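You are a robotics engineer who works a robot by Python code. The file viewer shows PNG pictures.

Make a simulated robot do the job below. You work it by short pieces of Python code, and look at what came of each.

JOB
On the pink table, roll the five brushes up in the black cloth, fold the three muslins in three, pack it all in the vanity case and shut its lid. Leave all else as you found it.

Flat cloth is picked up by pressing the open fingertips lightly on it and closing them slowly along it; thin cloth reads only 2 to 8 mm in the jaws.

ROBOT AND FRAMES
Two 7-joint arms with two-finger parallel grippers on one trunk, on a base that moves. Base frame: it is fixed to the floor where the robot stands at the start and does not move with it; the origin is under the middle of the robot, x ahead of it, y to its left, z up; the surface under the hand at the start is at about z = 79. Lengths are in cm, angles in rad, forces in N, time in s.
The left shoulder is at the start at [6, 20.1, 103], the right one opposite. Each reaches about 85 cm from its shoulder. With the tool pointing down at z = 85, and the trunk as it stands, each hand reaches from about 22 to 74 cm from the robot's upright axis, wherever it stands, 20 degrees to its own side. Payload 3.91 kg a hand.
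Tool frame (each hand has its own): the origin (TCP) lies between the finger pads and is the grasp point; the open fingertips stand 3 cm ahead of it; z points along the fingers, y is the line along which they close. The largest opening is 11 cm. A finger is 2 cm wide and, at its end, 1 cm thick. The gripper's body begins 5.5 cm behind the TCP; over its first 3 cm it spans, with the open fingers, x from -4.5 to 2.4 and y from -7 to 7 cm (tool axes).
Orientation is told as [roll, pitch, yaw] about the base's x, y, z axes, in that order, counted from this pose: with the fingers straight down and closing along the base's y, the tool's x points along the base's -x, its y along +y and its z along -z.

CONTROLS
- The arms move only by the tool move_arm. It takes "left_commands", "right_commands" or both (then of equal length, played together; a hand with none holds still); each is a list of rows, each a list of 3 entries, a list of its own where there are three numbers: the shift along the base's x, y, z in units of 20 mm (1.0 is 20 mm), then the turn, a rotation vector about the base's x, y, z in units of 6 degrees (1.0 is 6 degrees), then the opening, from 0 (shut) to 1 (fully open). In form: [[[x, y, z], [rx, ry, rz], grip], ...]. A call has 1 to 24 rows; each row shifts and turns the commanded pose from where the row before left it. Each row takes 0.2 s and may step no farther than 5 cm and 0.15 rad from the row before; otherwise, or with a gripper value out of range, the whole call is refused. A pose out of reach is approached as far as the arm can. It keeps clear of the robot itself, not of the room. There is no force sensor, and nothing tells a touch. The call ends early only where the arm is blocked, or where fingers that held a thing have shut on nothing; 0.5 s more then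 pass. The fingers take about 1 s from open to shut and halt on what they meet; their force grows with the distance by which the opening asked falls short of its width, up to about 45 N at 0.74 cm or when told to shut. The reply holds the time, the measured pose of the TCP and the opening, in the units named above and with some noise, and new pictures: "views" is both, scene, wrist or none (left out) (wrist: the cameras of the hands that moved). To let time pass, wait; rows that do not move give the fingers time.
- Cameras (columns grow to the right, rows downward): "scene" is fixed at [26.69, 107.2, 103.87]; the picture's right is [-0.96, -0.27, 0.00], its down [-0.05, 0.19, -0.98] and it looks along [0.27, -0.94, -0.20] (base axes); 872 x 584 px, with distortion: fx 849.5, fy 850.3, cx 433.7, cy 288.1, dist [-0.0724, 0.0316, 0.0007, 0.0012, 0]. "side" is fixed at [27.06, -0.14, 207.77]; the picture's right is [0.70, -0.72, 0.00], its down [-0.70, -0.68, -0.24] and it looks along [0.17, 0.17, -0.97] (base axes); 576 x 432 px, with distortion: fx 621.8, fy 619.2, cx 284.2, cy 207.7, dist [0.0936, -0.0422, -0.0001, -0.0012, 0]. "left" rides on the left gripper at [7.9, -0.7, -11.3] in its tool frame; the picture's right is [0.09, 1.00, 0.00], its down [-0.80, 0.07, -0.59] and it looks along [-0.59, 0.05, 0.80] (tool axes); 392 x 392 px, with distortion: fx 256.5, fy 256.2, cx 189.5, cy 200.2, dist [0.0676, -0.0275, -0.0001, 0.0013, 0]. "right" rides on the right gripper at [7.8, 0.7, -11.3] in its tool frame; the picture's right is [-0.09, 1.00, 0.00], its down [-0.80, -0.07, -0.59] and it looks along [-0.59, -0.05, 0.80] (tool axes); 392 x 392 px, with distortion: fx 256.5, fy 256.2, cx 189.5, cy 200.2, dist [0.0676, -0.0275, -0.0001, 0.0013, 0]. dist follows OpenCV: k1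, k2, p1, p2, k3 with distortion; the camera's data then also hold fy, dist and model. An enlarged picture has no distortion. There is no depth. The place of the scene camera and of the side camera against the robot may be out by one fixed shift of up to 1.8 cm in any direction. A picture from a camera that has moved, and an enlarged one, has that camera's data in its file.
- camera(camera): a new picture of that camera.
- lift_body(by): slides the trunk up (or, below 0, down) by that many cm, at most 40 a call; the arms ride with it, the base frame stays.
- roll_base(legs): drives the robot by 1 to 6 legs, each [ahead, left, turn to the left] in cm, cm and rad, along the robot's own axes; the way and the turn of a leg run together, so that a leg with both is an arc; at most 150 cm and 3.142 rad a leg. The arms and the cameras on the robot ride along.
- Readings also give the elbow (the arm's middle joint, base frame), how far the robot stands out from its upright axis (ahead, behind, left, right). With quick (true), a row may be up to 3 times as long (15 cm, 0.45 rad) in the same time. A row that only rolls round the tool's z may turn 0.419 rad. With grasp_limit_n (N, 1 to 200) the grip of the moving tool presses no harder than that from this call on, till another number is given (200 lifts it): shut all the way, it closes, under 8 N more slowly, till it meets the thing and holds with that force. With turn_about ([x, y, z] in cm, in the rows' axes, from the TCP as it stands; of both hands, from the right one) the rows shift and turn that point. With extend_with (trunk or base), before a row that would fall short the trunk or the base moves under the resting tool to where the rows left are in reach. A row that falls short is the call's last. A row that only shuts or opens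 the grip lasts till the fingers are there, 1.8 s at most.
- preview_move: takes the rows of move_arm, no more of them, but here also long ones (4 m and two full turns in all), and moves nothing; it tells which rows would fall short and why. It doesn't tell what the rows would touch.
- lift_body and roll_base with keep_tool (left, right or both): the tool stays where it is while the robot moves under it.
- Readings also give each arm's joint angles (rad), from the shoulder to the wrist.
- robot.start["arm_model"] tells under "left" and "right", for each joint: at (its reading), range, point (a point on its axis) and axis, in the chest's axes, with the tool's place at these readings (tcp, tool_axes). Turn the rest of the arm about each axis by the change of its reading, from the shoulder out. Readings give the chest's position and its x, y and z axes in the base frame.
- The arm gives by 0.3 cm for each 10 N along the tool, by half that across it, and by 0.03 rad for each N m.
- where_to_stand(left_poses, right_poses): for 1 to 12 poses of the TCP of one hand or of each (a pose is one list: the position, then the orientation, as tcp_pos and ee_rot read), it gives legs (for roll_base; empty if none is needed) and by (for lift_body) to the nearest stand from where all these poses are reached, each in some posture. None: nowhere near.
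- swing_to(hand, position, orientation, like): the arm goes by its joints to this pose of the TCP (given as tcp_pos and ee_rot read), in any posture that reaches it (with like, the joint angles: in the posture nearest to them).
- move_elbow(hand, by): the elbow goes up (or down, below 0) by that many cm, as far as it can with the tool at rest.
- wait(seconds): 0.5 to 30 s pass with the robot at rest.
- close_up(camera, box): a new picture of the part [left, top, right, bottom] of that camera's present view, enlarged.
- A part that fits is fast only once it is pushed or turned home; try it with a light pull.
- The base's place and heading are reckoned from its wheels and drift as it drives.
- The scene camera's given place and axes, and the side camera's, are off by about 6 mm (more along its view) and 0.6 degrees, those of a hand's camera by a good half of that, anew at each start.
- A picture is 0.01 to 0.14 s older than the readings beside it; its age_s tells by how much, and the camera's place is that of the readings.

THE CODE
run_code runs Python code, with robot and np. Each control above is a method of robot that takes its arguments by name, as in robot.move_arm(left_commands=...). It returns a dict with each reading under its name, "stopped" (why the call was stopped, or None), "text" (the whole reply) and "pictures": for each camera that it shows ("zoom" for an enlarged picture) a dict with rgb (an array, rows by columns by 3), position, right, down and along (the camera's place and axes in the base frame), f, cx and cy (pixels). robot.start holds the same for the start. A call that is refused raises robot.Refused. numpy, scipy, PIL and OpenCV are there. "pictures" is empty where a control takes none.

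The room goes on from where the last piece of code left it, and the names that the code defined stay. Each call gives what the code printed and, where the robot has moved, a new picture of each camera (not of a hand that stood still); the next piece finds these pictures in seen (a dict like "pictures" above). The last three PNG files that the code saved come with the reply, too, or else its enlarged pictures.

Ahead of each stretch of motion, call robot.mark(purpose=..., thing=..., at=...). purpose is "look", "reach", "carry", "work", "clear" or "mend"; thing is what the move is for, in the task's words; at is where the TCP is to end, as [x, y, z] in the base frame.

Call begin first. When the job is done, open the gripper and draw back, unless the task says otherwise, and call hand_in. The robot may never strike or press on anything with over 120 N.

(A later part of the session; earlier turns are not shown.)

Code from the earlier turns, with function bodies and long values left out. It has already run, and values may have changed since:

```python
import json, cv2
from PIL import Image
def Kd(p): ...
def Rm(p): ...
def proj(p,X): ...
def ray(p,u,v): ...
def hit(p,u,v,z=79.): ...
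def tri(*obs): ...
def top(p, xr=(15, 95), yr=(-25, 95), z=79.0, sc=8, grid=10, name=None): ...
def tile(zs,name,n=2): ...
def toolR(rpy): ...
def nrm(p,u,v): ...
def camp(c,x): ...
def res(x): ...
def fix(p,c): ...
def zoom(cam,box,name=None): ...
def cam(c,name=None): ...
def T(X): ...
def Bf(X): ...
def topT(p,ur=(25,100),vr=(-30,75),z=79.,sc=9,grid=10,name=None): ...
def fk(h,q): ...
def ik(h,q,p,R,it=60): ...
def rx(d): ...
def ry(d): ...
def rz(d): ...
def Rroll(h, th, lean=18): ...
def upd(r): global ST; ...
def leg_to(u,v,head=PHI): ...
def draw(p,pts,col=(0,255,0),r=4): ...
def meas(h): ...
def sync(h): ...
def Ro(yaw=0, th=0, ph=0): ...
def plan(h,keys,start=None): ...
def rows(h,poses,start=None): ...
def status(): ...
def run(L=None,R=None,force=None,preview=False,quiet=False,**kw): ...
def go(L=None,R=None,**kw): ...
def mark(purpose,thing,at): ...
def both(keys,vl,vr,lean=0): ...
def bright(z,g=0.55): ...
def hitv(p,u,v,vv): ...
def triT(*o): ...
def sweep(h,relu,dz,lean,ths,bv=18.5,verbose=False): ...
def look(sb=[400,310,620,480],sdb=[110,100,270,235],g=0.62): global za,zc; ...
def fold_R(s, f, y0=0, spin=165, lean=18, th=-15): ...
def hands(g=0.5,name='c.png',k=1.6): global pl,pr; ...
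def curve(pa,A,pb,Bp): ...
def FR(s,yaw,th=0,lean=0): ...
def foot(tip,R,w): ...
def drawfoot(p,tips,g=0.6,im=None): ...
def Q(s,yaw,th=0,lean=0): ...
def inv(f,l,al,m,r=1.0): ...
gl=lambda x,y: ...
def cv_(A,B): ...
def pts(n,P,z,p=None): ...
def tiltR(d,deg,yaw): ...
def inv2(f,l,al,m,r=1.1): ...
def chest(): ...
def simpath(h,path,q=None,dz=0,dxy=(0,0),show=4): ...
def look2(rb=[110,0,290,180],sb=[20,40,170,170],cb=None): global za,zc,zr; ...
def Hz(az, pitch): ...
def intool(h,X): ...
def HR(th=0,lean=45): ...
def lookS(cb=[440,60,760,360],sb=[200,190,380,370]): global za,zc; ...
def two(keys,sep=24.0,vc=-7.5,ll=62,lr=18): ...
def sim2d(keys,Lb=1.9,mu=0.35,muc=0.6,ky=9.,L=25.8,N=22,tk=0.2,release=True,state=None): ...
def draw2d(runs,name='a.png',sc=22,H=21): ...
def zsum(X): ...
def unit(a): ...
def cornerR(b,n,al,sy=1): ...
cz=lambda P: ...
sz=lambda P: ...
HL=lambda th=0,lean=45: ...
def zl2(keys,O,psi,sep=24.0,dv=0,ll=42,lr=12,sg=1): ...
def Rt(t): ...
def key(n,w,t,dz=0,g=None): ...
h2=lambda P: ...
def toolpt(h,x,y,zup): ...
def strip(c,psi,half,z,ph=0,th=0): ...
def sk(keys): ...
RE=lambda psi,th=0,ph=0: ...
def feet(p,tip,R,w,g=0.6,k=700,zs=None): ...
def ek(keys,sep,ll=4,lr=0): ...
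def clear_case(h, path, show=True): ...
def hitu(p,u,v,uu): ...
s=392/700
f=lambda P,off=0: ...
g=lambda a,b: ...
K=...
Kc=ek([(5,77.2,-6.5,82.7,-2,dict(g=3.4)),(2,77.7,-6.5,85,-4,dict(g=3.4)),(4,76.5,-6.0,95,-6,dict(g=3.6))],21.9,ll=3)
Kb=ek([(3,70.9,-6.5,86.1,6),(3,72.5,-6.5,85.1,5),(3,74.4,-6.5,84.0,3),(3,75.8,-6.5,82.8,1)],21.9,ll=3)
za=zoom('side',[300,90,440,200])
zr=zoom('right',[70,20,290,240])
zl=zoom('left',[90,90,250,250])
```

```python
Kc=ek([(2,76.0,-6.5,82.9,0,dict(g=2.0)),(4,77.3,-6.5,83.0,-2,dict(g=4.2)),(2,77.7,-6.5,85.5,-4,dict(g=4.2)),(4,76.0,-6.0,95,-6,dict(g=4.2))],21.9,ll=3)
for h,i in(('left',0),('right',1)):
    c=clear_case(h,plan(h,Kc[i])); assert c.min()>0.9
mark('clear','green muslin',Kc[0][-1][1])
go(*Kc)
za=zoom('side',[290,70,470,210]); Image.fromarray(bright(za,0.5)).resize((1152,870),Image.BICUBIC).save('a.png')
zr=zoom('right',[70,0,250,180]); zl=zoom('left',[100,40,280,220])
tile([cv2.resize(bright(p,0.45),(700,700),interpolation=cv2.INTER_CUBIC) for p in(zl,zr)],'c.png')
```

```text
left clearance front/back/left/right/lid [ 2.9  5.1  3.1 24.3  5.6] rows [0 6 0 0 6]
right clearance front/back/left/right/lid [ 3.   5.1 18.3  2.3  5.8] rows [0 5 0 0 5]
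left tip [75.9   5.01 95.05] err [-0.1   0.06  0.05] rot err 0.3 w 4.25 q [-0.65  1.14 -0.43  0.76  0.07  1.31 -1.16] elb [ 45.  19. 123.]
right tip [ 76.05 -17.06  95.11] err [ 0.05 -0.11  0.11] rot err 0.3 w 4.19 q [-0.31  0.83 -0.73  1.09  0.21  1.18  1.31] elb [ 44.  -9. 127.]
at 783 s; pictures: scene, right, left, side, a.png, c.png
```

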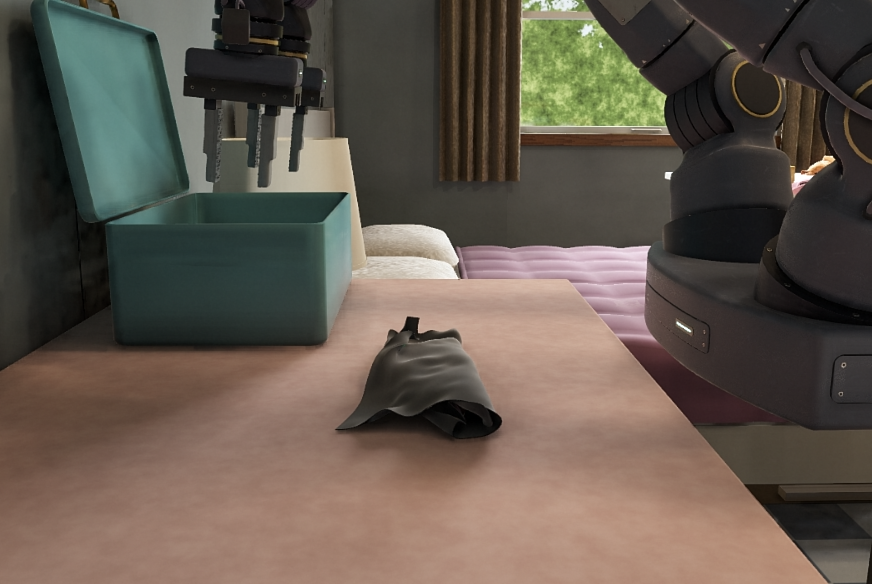

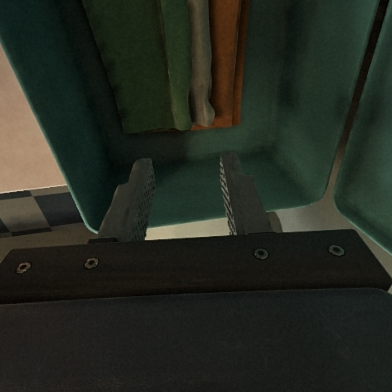

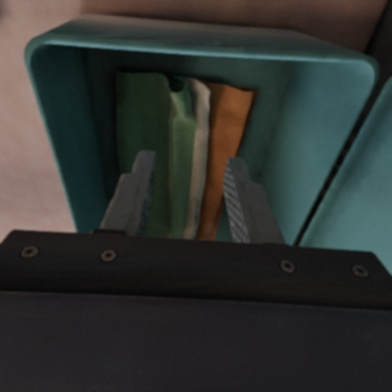

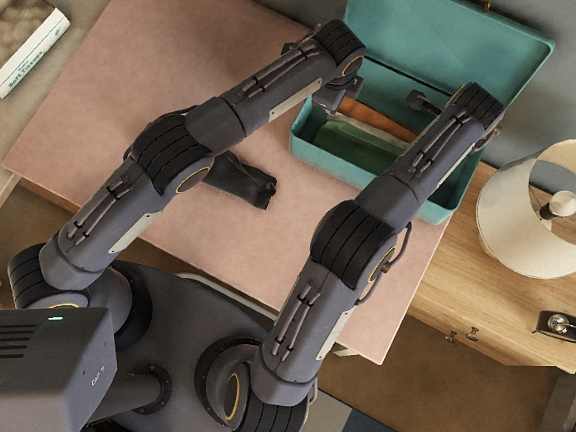

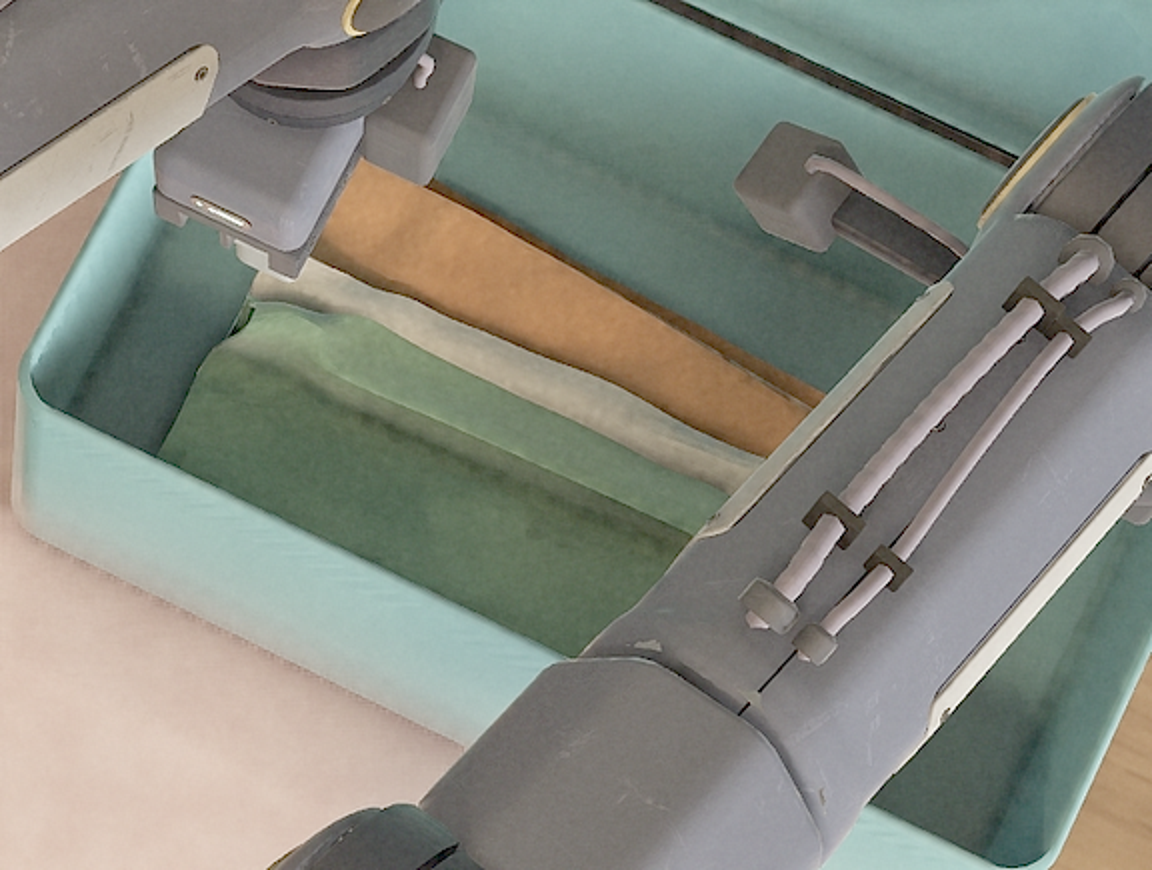

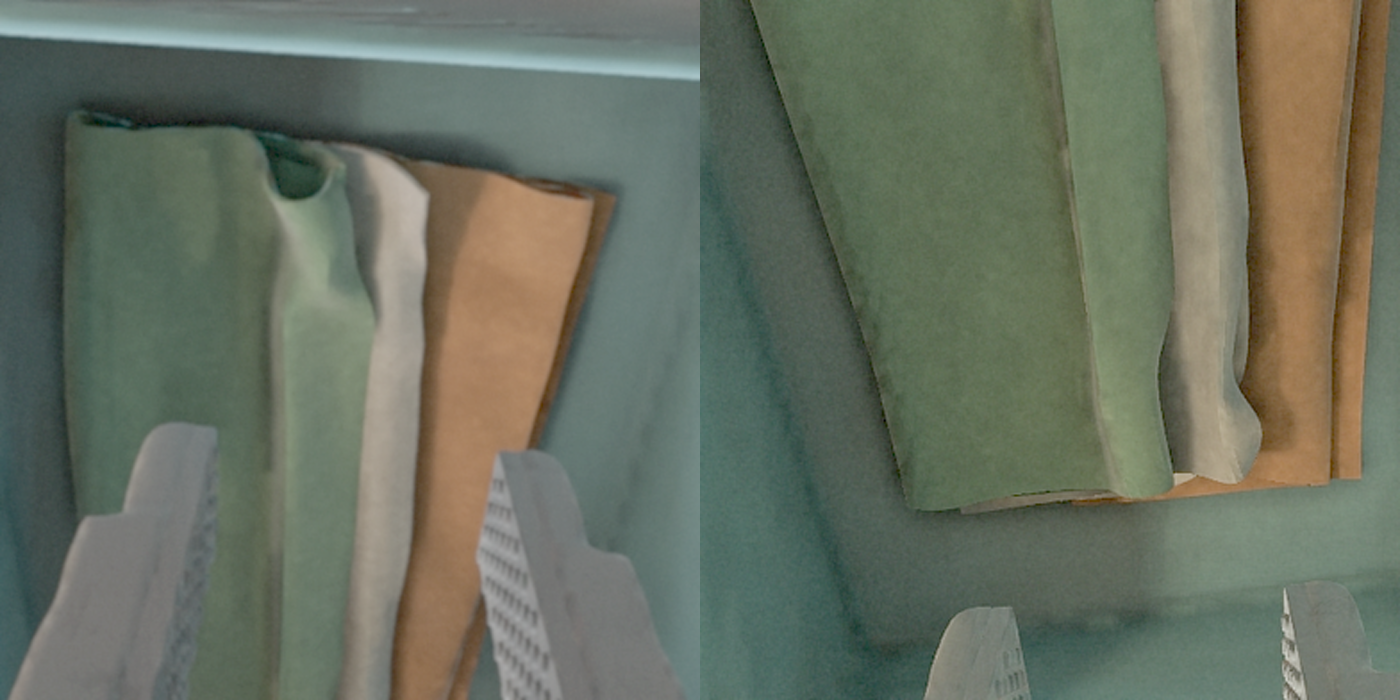

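```python
print('left end apex',triT((zl,290*s,200*s),(za,243/2,330/2)), 'foot',triT((zl,335*s,155*s),(za,252/2,303/2)))
for nm,q in[('near',(70,120)),('base',(250,132)),('apex',(295,200)),('leg',(335,178)),('foot',(335,150)),('white',(428,190)),('orange',(612,197))]:
    print(nm,hitv(zl,q[0]*s,q[1]*s,6.6).round(1))
for nm,q in[('near',(915,510)),('base',(1110,495)),('apex',(1140,498)),('foot',(1172,485)),('white',(1255,470)),('orange',(1360,478))]:
    print(nm,T(hit(zr,(q[0]-700)*s,q[1]*s,81)).round(1))
zl2_=zoom('left',[150,60,220,130]); zr2=zoom('right',[140,80,220,160])
tile([cv2.resize(bright(p,0.45),(700,700),interpolation=cv2.INTER_CUBIC) for p in(zl2_,zr2)],'c.png')
za2=zoom('side',[315,105,385,160]); Image.fromarray(bright(za2,0.5)).resize((1152,870),Image.BICUBIC).save('a.png')
```

```text
left end apex (array([75.36,  6.17, 83.34]), [0.26, 0.26]) foot (array([76.77,  6.68, 81.82]), [0.01, 0.01])
near [70.1  6.6 79.7]
base [74.7  6.6 79.8]
apex [75.5  6.6 85.3]
leg [76.6  6.6 83.5]
foot [76.8  6.6 81. ]
white [78.8  6.6 84. ]
orange [83.4  6.6 83.7]
near [ 70.3 -19.4  81. ]
base [ 75.9 -19.7  81. ]
apex [ 76.7 -19.9  81. ]
foot [ 77.7 -19.7  81. ]
white [ 80.2 -19.5  81. ]
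orange [ 83.3 -20.2  81. ]
at 783 s; pictures: c.png, a.png
```

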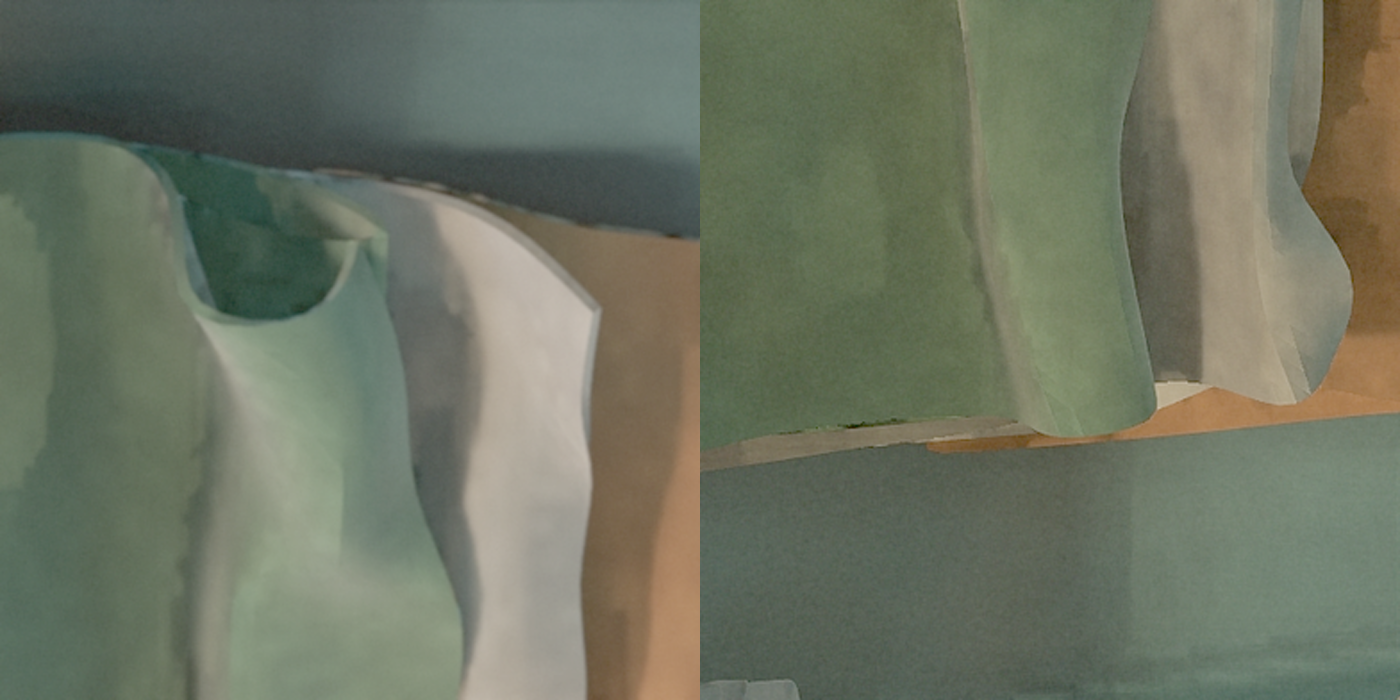

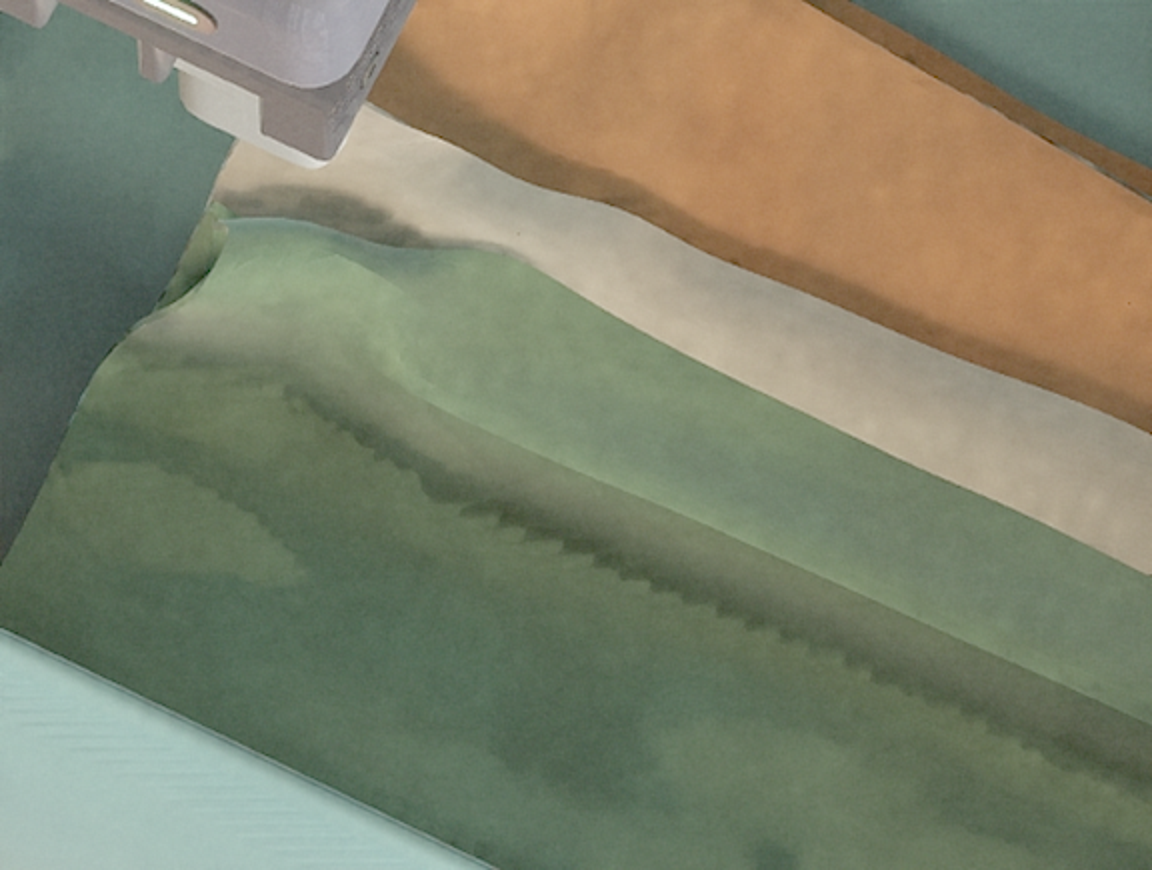

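```python
Kp=ek([(4,75.6,-7.0,84.6,-3,dict(g=0.5)),(5,76.9,-7.0,81.3,-3,dict(g=0.5)),(2,77.3,-7.0,81.3,-3,dict(g=0.5)),(2,77.3,-7.0,84.0,-4,dict(g=0.5)),(4,75.5,-6.0,95,-6,dict(g=3.0))],17.6,ll=3)
for h,i in(('left',0),('right',1)):
    c=clear_case(h,plan(h,Kp[i])); assert c.min()>0.9
r=robot.preview_move(left_commands=rows('left',plan('left',Kp[0])),right_commands=rows('right',plan('right',Kp[1]))); print(r['text'])
assert 'every row' in r['text']
mark('work','green muslin: smooth its top edge',Kp[0][2][1])
go(*Kp)
za=zoom('side',[290,70,470,210]); Image.fromarray(bright(za,0.5)).resize((1152,870),Image.BICUBIC).save('a.png')
zr=zoom('right',[70,0,250,180]); zl=zoom('left',[100,20,280,200])
tile([cv2.resize(bright(p,0.45),(700,700),interpolation=cv2.INTER_CUBIC) for p in(zl,zr)],'c.png')
```

```text
left clearance front/back/left/right/lid [ 2.3  5.2  2.2 21.6  6.1] rows [ 4 10  8  8 12]
right clearance front/back/left/right/lid [ 2.3  5.3 16.3  3.5  6.1] rows [ 4 10  8  7 12]
every row is in reach
left tip [75.45  2.84 95.04] err [-0.05  0.04  0.04] rot err 0.3 w 3.04 q [-0.67  1.18 -0.43  0.71  0.08  1.34 -1.13] elb [ 45.  18. 122.]
right tip [ 75.54 -14.98  95.16] err [ 0.04 -0.18  0.16] rot err 0.3 w 3.04 q [-0.37  0.83 -0.75  1.13  0.22  1.17  1.34] elb [ 44.  -8. 127.]
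at 786 s; pictures: scene, right, left, side, a.png, c.png
```

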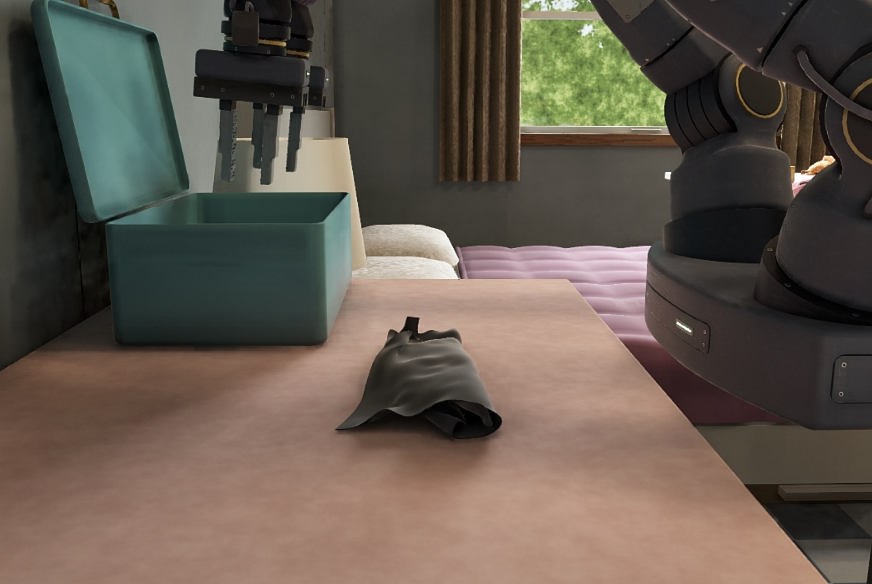

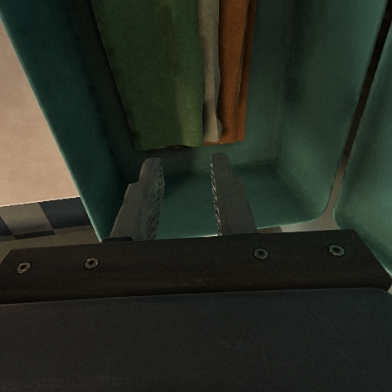

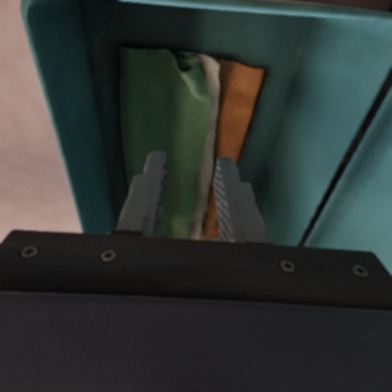

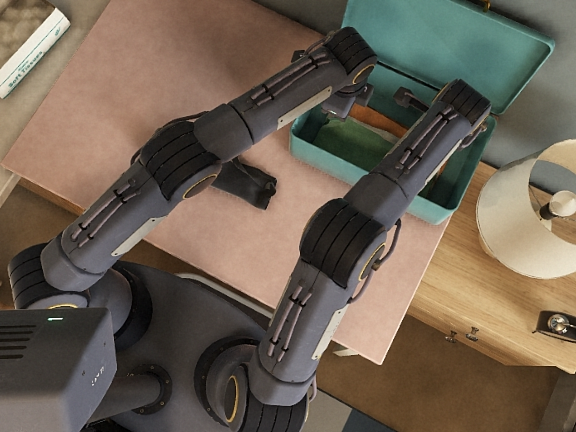

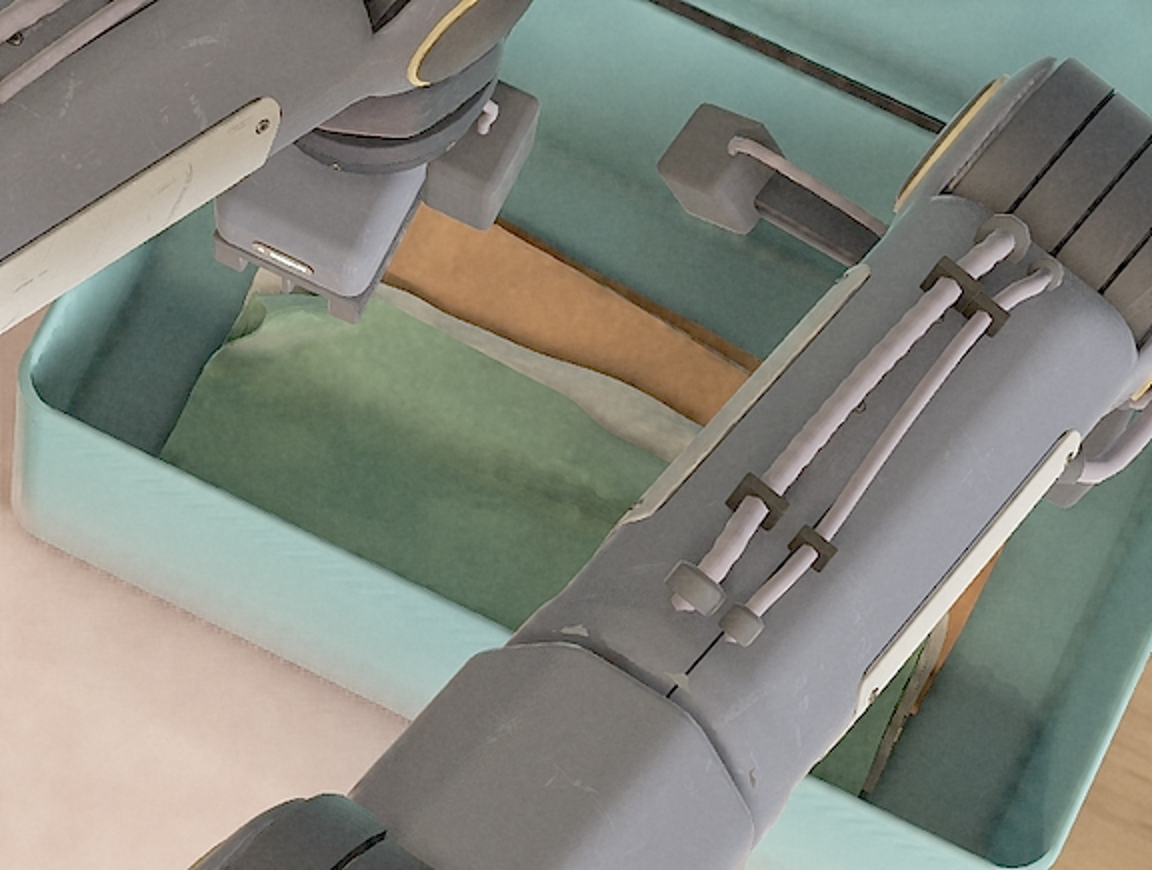

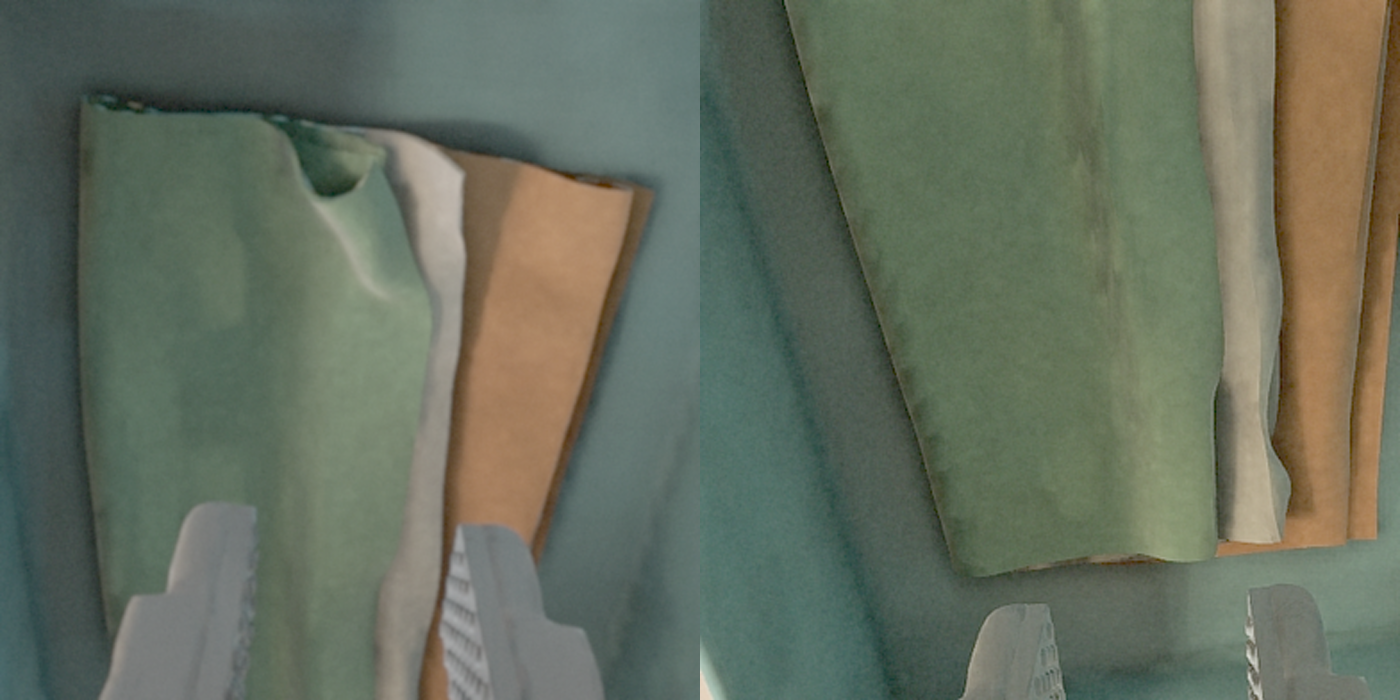

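```python
KL=[(4,[68,14,97],RE(0,-3,0),5),(7,[54.0,35.0,88.0],RE(0,0,0),6.5)]
KR=[(4,[69,-7,97],RE(0,-3,0),6),(7,[56.5,11.0,88.0],RE(0,0,0),9.0)]
for h,k in(('left',KL),('right',KR)):
    c=clear_case(h,plan(h,k)); assert c.min()>0.9
mark('reach','brush roll',KL[-1][1])
go(KL,KR)
pr=cam('right'); pl=cam('left')
zr=zoom('right',[80,0,300,220]); zl=zoom('left',[120,70,300,250])
tile([feet(zl,[54.0,34.6,79.2],RE(0,0),6.5,g=0.45),feet(zr,[56.5,11.0,79.2],RE(0,0),9.0,g=0.45)],'c.png')
zc=zoom('scene',[330,305,520,455]); Image.fromarray(bright(zc,0.45)).resize((1308,876),Image.BICUBIC).save('b.png')
za=zoom('side',[130,100,300,230]); Image.fromarray(bright(za,0.55)).resize((1152,870),Image.BICUBIC).save('a.png')
```

```text
left clearance front/back/left/right/lid [ 4.8 11.7  4.8 27.9 11.9] rows [1 0 1 0 0]
right clearance front/back/left/right/lid [ 1.1 11.4  3.3 10.1 11.7] rows [7 0 9 0 0]
left tip [54.02 34.99 88.06] err [ 0.02 -0.01  0.06] rot err 0.4 w 6.54 q [-0.51  0.43 -0.64  2.02 -0.15  0.74 -1.55] elb [ 33.  36. 134.]
right tip [56.57 10.88 88.1 ] err [ 0.07 -0.12  0.1 ] rot err 0.6 w 9.04 q [-1.03  0.85 -0.7   1.75  0.25  0.86  1.88] elb [ 33.   4. 131.]
at 790 s; pictures: scene, right, left, side, c.png, b.png, a.png
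```

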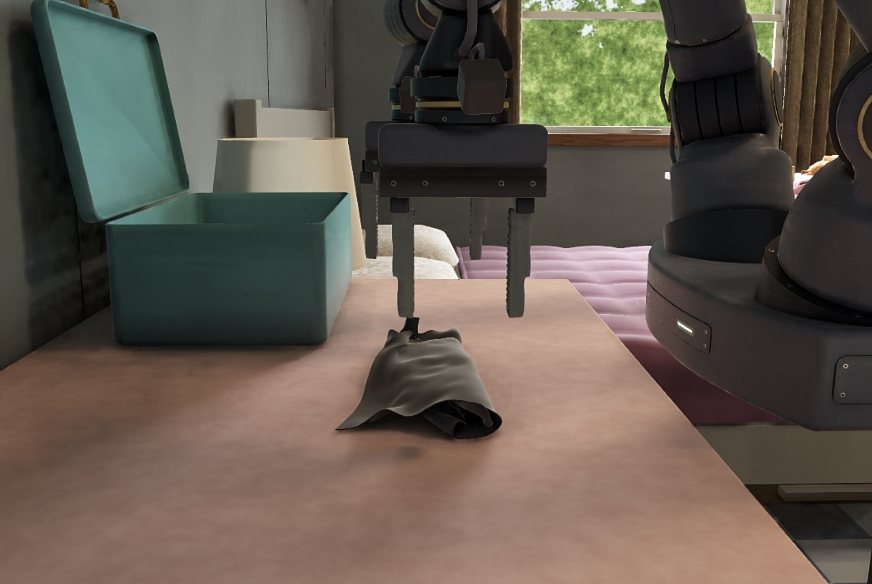

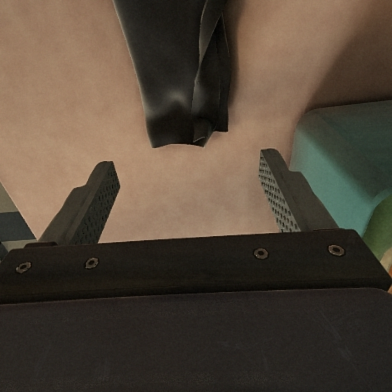

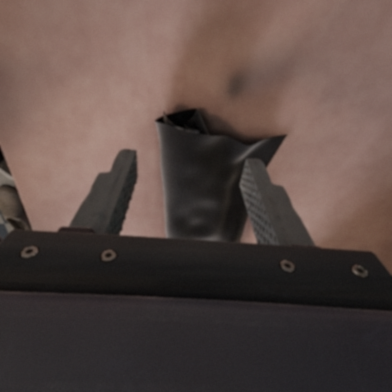

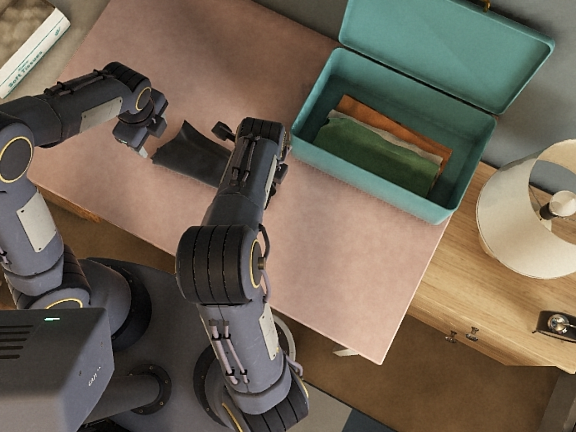

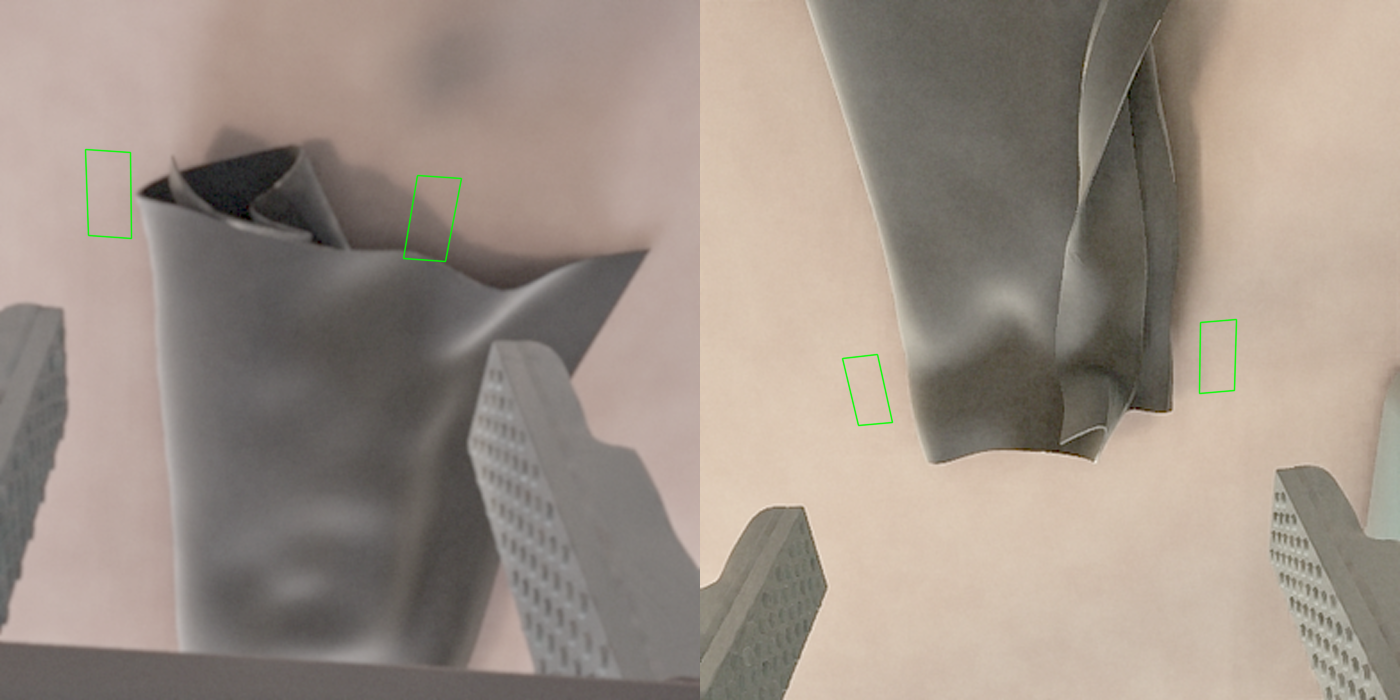

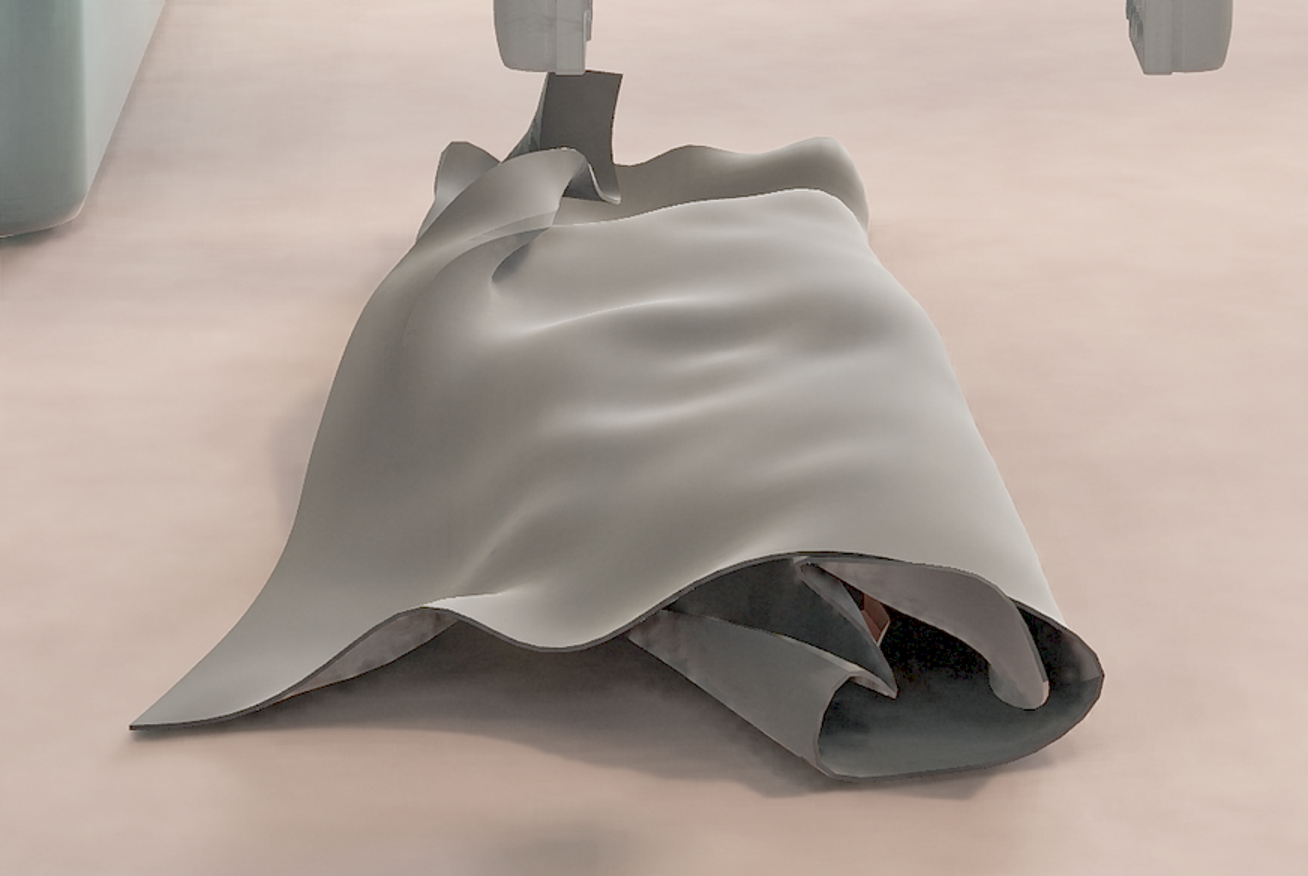

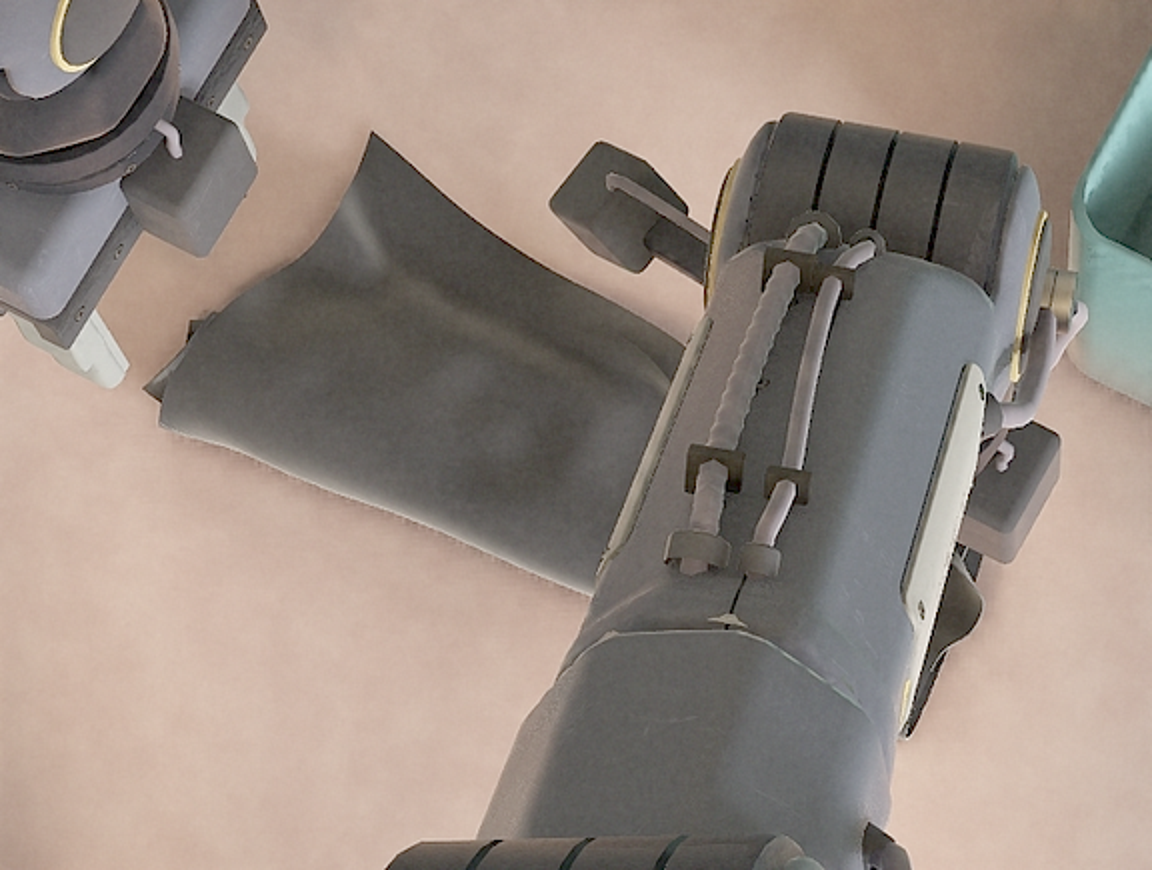

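```python
for nm,a,b in[('near pt',(140,193),(1102,680)),('inner corner',(174,158),(1040,705)),('bottom far',(298,147),(830,775)),('crease',(252,208),(893,692)),('flap corner',(650,250),(130,728)),('flap wave',(505,289),(440,607))]:
    print(nm,triT((zl,a[0]*s,a[1]*s),(zc,*g(*b))))
A=[(180,207),(230,226),(290,243),(350,250),(400,250),(450,265)]
B=[g(*q) for q in[(1102,680),(1060,625),(975,575),(880,555),(800,552),(720,580),(640,630),(560,650),(490,630),(440,607)]]
for X,e in curve(zl,[(a*s,b*s) for a,b in A],zc,B): print('outer edge',X.round(1),round(e,2))
for nm,a,b in[('R near corner',(930,462),(835,140)),('R far corner',(1172,410),(450,143)),('tab',(1062,443),(621,74)),('R mid',(1095,461),(690,147))]:
    print(nm,triT((zr,(a[0]-700)*s,a[1]*s),(zc,*g(*b))))
pts('R near side',[((a-700)*s,b*s) for a,b in[(905,350),(870,200),(810,5)]],81,zr)
pts('R far side',[((a-700)*s,b*s) for a,b in[(1172,400),(1175,270),(1160,120)]],81,zr)
pts('brush-end bumps',[((a-700)*s,b*s) for a,b in[(1005,300),(930,365)]],82.3,zr)
print('brush tip',[hitv(zc,*g(878,620),v).round(1) for v in(30,32,33)])
```

```text
near pt (array([51.  , 34.94, 79.91]), [0.03, 0.03])
inner corner (array([51.79, 35.77, 79.9 ]), [0.02, 0.02])
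bottom far (array([54.46, 35.97, 79.07]), [0.04, 0.04])
crease (array([53.56, 34.71, 79.67]), [0.02, 0.02])
flap corner (array([63.21, 34.16, 79.  ]), [0.04, 0.04])
flap wave (array([59.41, 33.54, 80.43]), [0.08, 0.08])
outer edge [52.  35.1 81. ] 0.01
outer edge [53.1 34.9 81.4] 0.01
outer edge [54.4 34.7 81.5] 0.0
outer edge [55.7 34.5 81.1] 0.01
outer edge [56.9 34.2 80.3] 0.01
outer edge [58.2 33.9 80.1] 0.0
R near corner (array([53.26,  9.18, 80.39]), [0.13, 0.13])
R far corner (array([60.09, 10.12, 80.56]), [0.03, 0.03])
tab (array([57.06,  9.98, 81.76]), [0.09, 0.09])
R mid (array([56.9 ,  8.65, 80.14]), [0.96, 0.96])
R near side [(53.2, 12.6), (53.0, 16.1), (52.6, 19.7)]
R far side [(60.0, 10.6), (60.1, 13.9), (59.8, 17.0)]
brush-end bumps [(56.0, 13.9), (53.9, 12.6)]
brush tip [array([53.6, 30. , 78.9]), array([53.7, 32. , 79.7]), array([53.7, 33. , 80. ])]
at 790 s; pictures: none, as the robot has not moved
```

```python
Rr=RE(7,0)
KL=[(3,[53.7,34.45,83.5],Rr,6.2),(4,[53.7,34.45,79.2],Rr,6.2),(9,[53.7,34.35,79.2],Rr,2.4)]
KR=[(3,[56.7,11.15,83.5],Rr,8.3),(4,[56.7,11.15,79.12],Rr,8.3),(9,[56.6,11.3,79.12],Rr,3.2)]
mark('reach','brush roll',KL[-1][1])
go(KL,KR)
def rollview():
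    global zr,zl,zc,pr,pl
    zr=zoom('right',[90,20,300,230]); zl=zoom('left',[110,80,280,250])
    tile([cv2.resize(bright(p,0.42),(700,700),interpolation=cv2.INTER_CUBIC) for p in(zl,zr)],'c.png')
    zc=zoom('scene',[330,290,530,455]); Image.fromarray(bright(zc,0.45)).resize((1308,876),Image.BICUBIC).save('b.png')
rollview()
```

```text
left tip [53.66 34.35 79.26] err [-0.04 -0.    0.06] rot err 0.2 w 2.35 q [-0.36  0.66 -0.55  2.07 -0.06  0.45 -1.49] elb [ 40.  34. 130.]
right tip [56.65 11.18 79.19] err [ 0.05 -0.12  0.07] rot err 0.3 w 3.13 q [-0.9   1.02 -0.57  1.77  0.29  0.64  1.73] elb [ 38.   6. 127.]
at 800 s; pictures: scene, right, left, side, c.png, b.png
```

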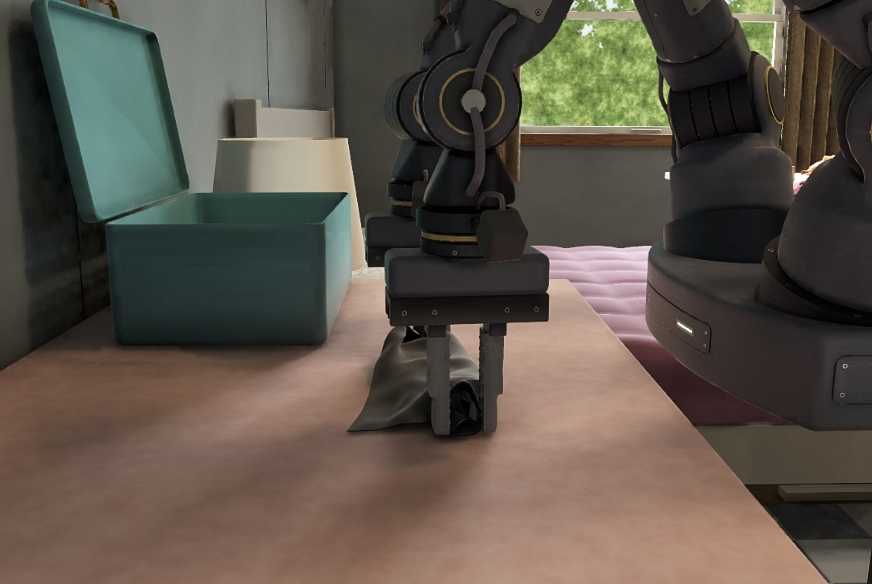

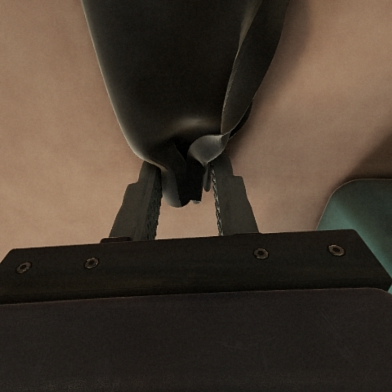

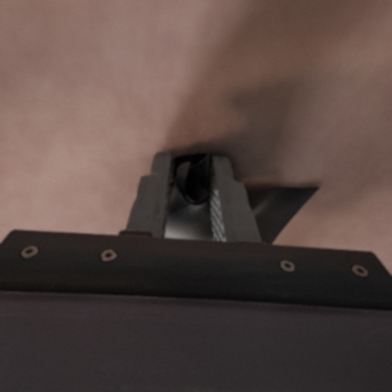

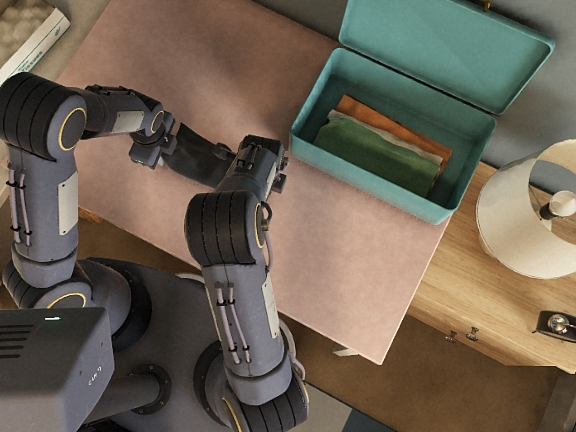

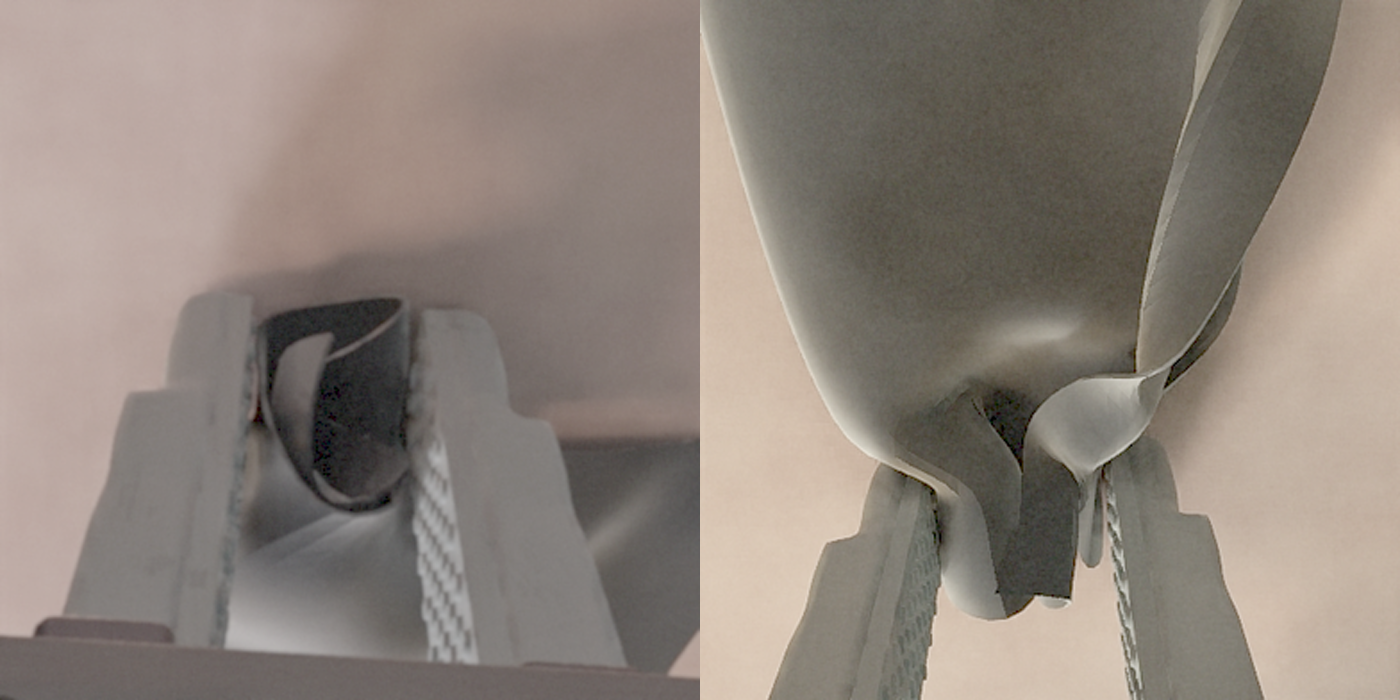

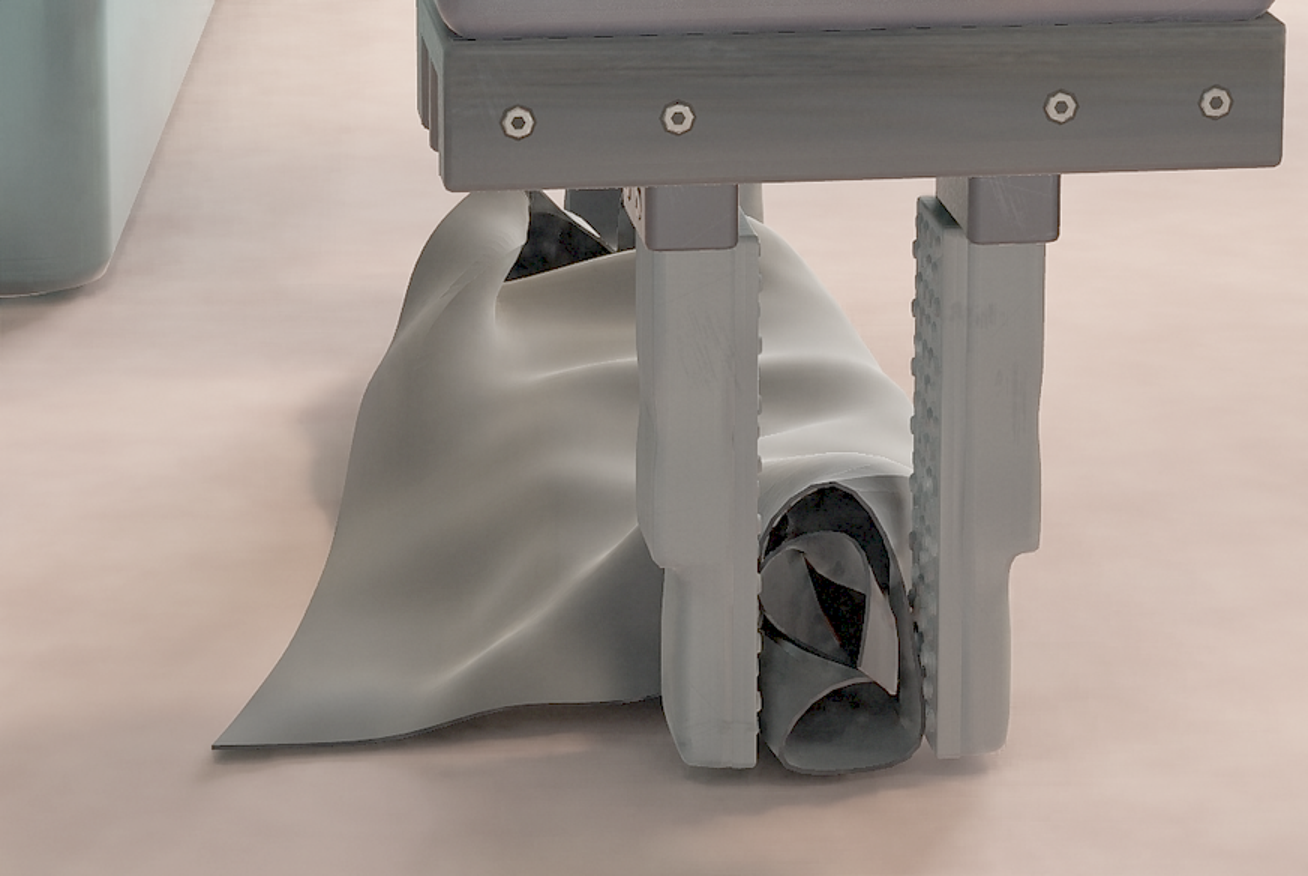

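```python
zl=zoom('left',[155,140,225,210]); zr=zoom('right',[140,110,240,210])
tile([cv2.resize(bright(p,0.42),(700,700),interpolation=cv2.INTER_CUBIC) for p in(zl,zr)],'c.png')
zc=zoom('scene',[420,365,520,440]); Image.fromarray(bright(zc,0.45)).resize((1308,876),Image.BICUBIC).save('b.png')
za=zoom('side',[140,110,240,200]); Image.fromarray(bright(za,0.5)).resize((1152,870),Image.BICUBIC).save('a.png')
```

```text
at 800 s; pictures: c.png, b.png, a.png
```

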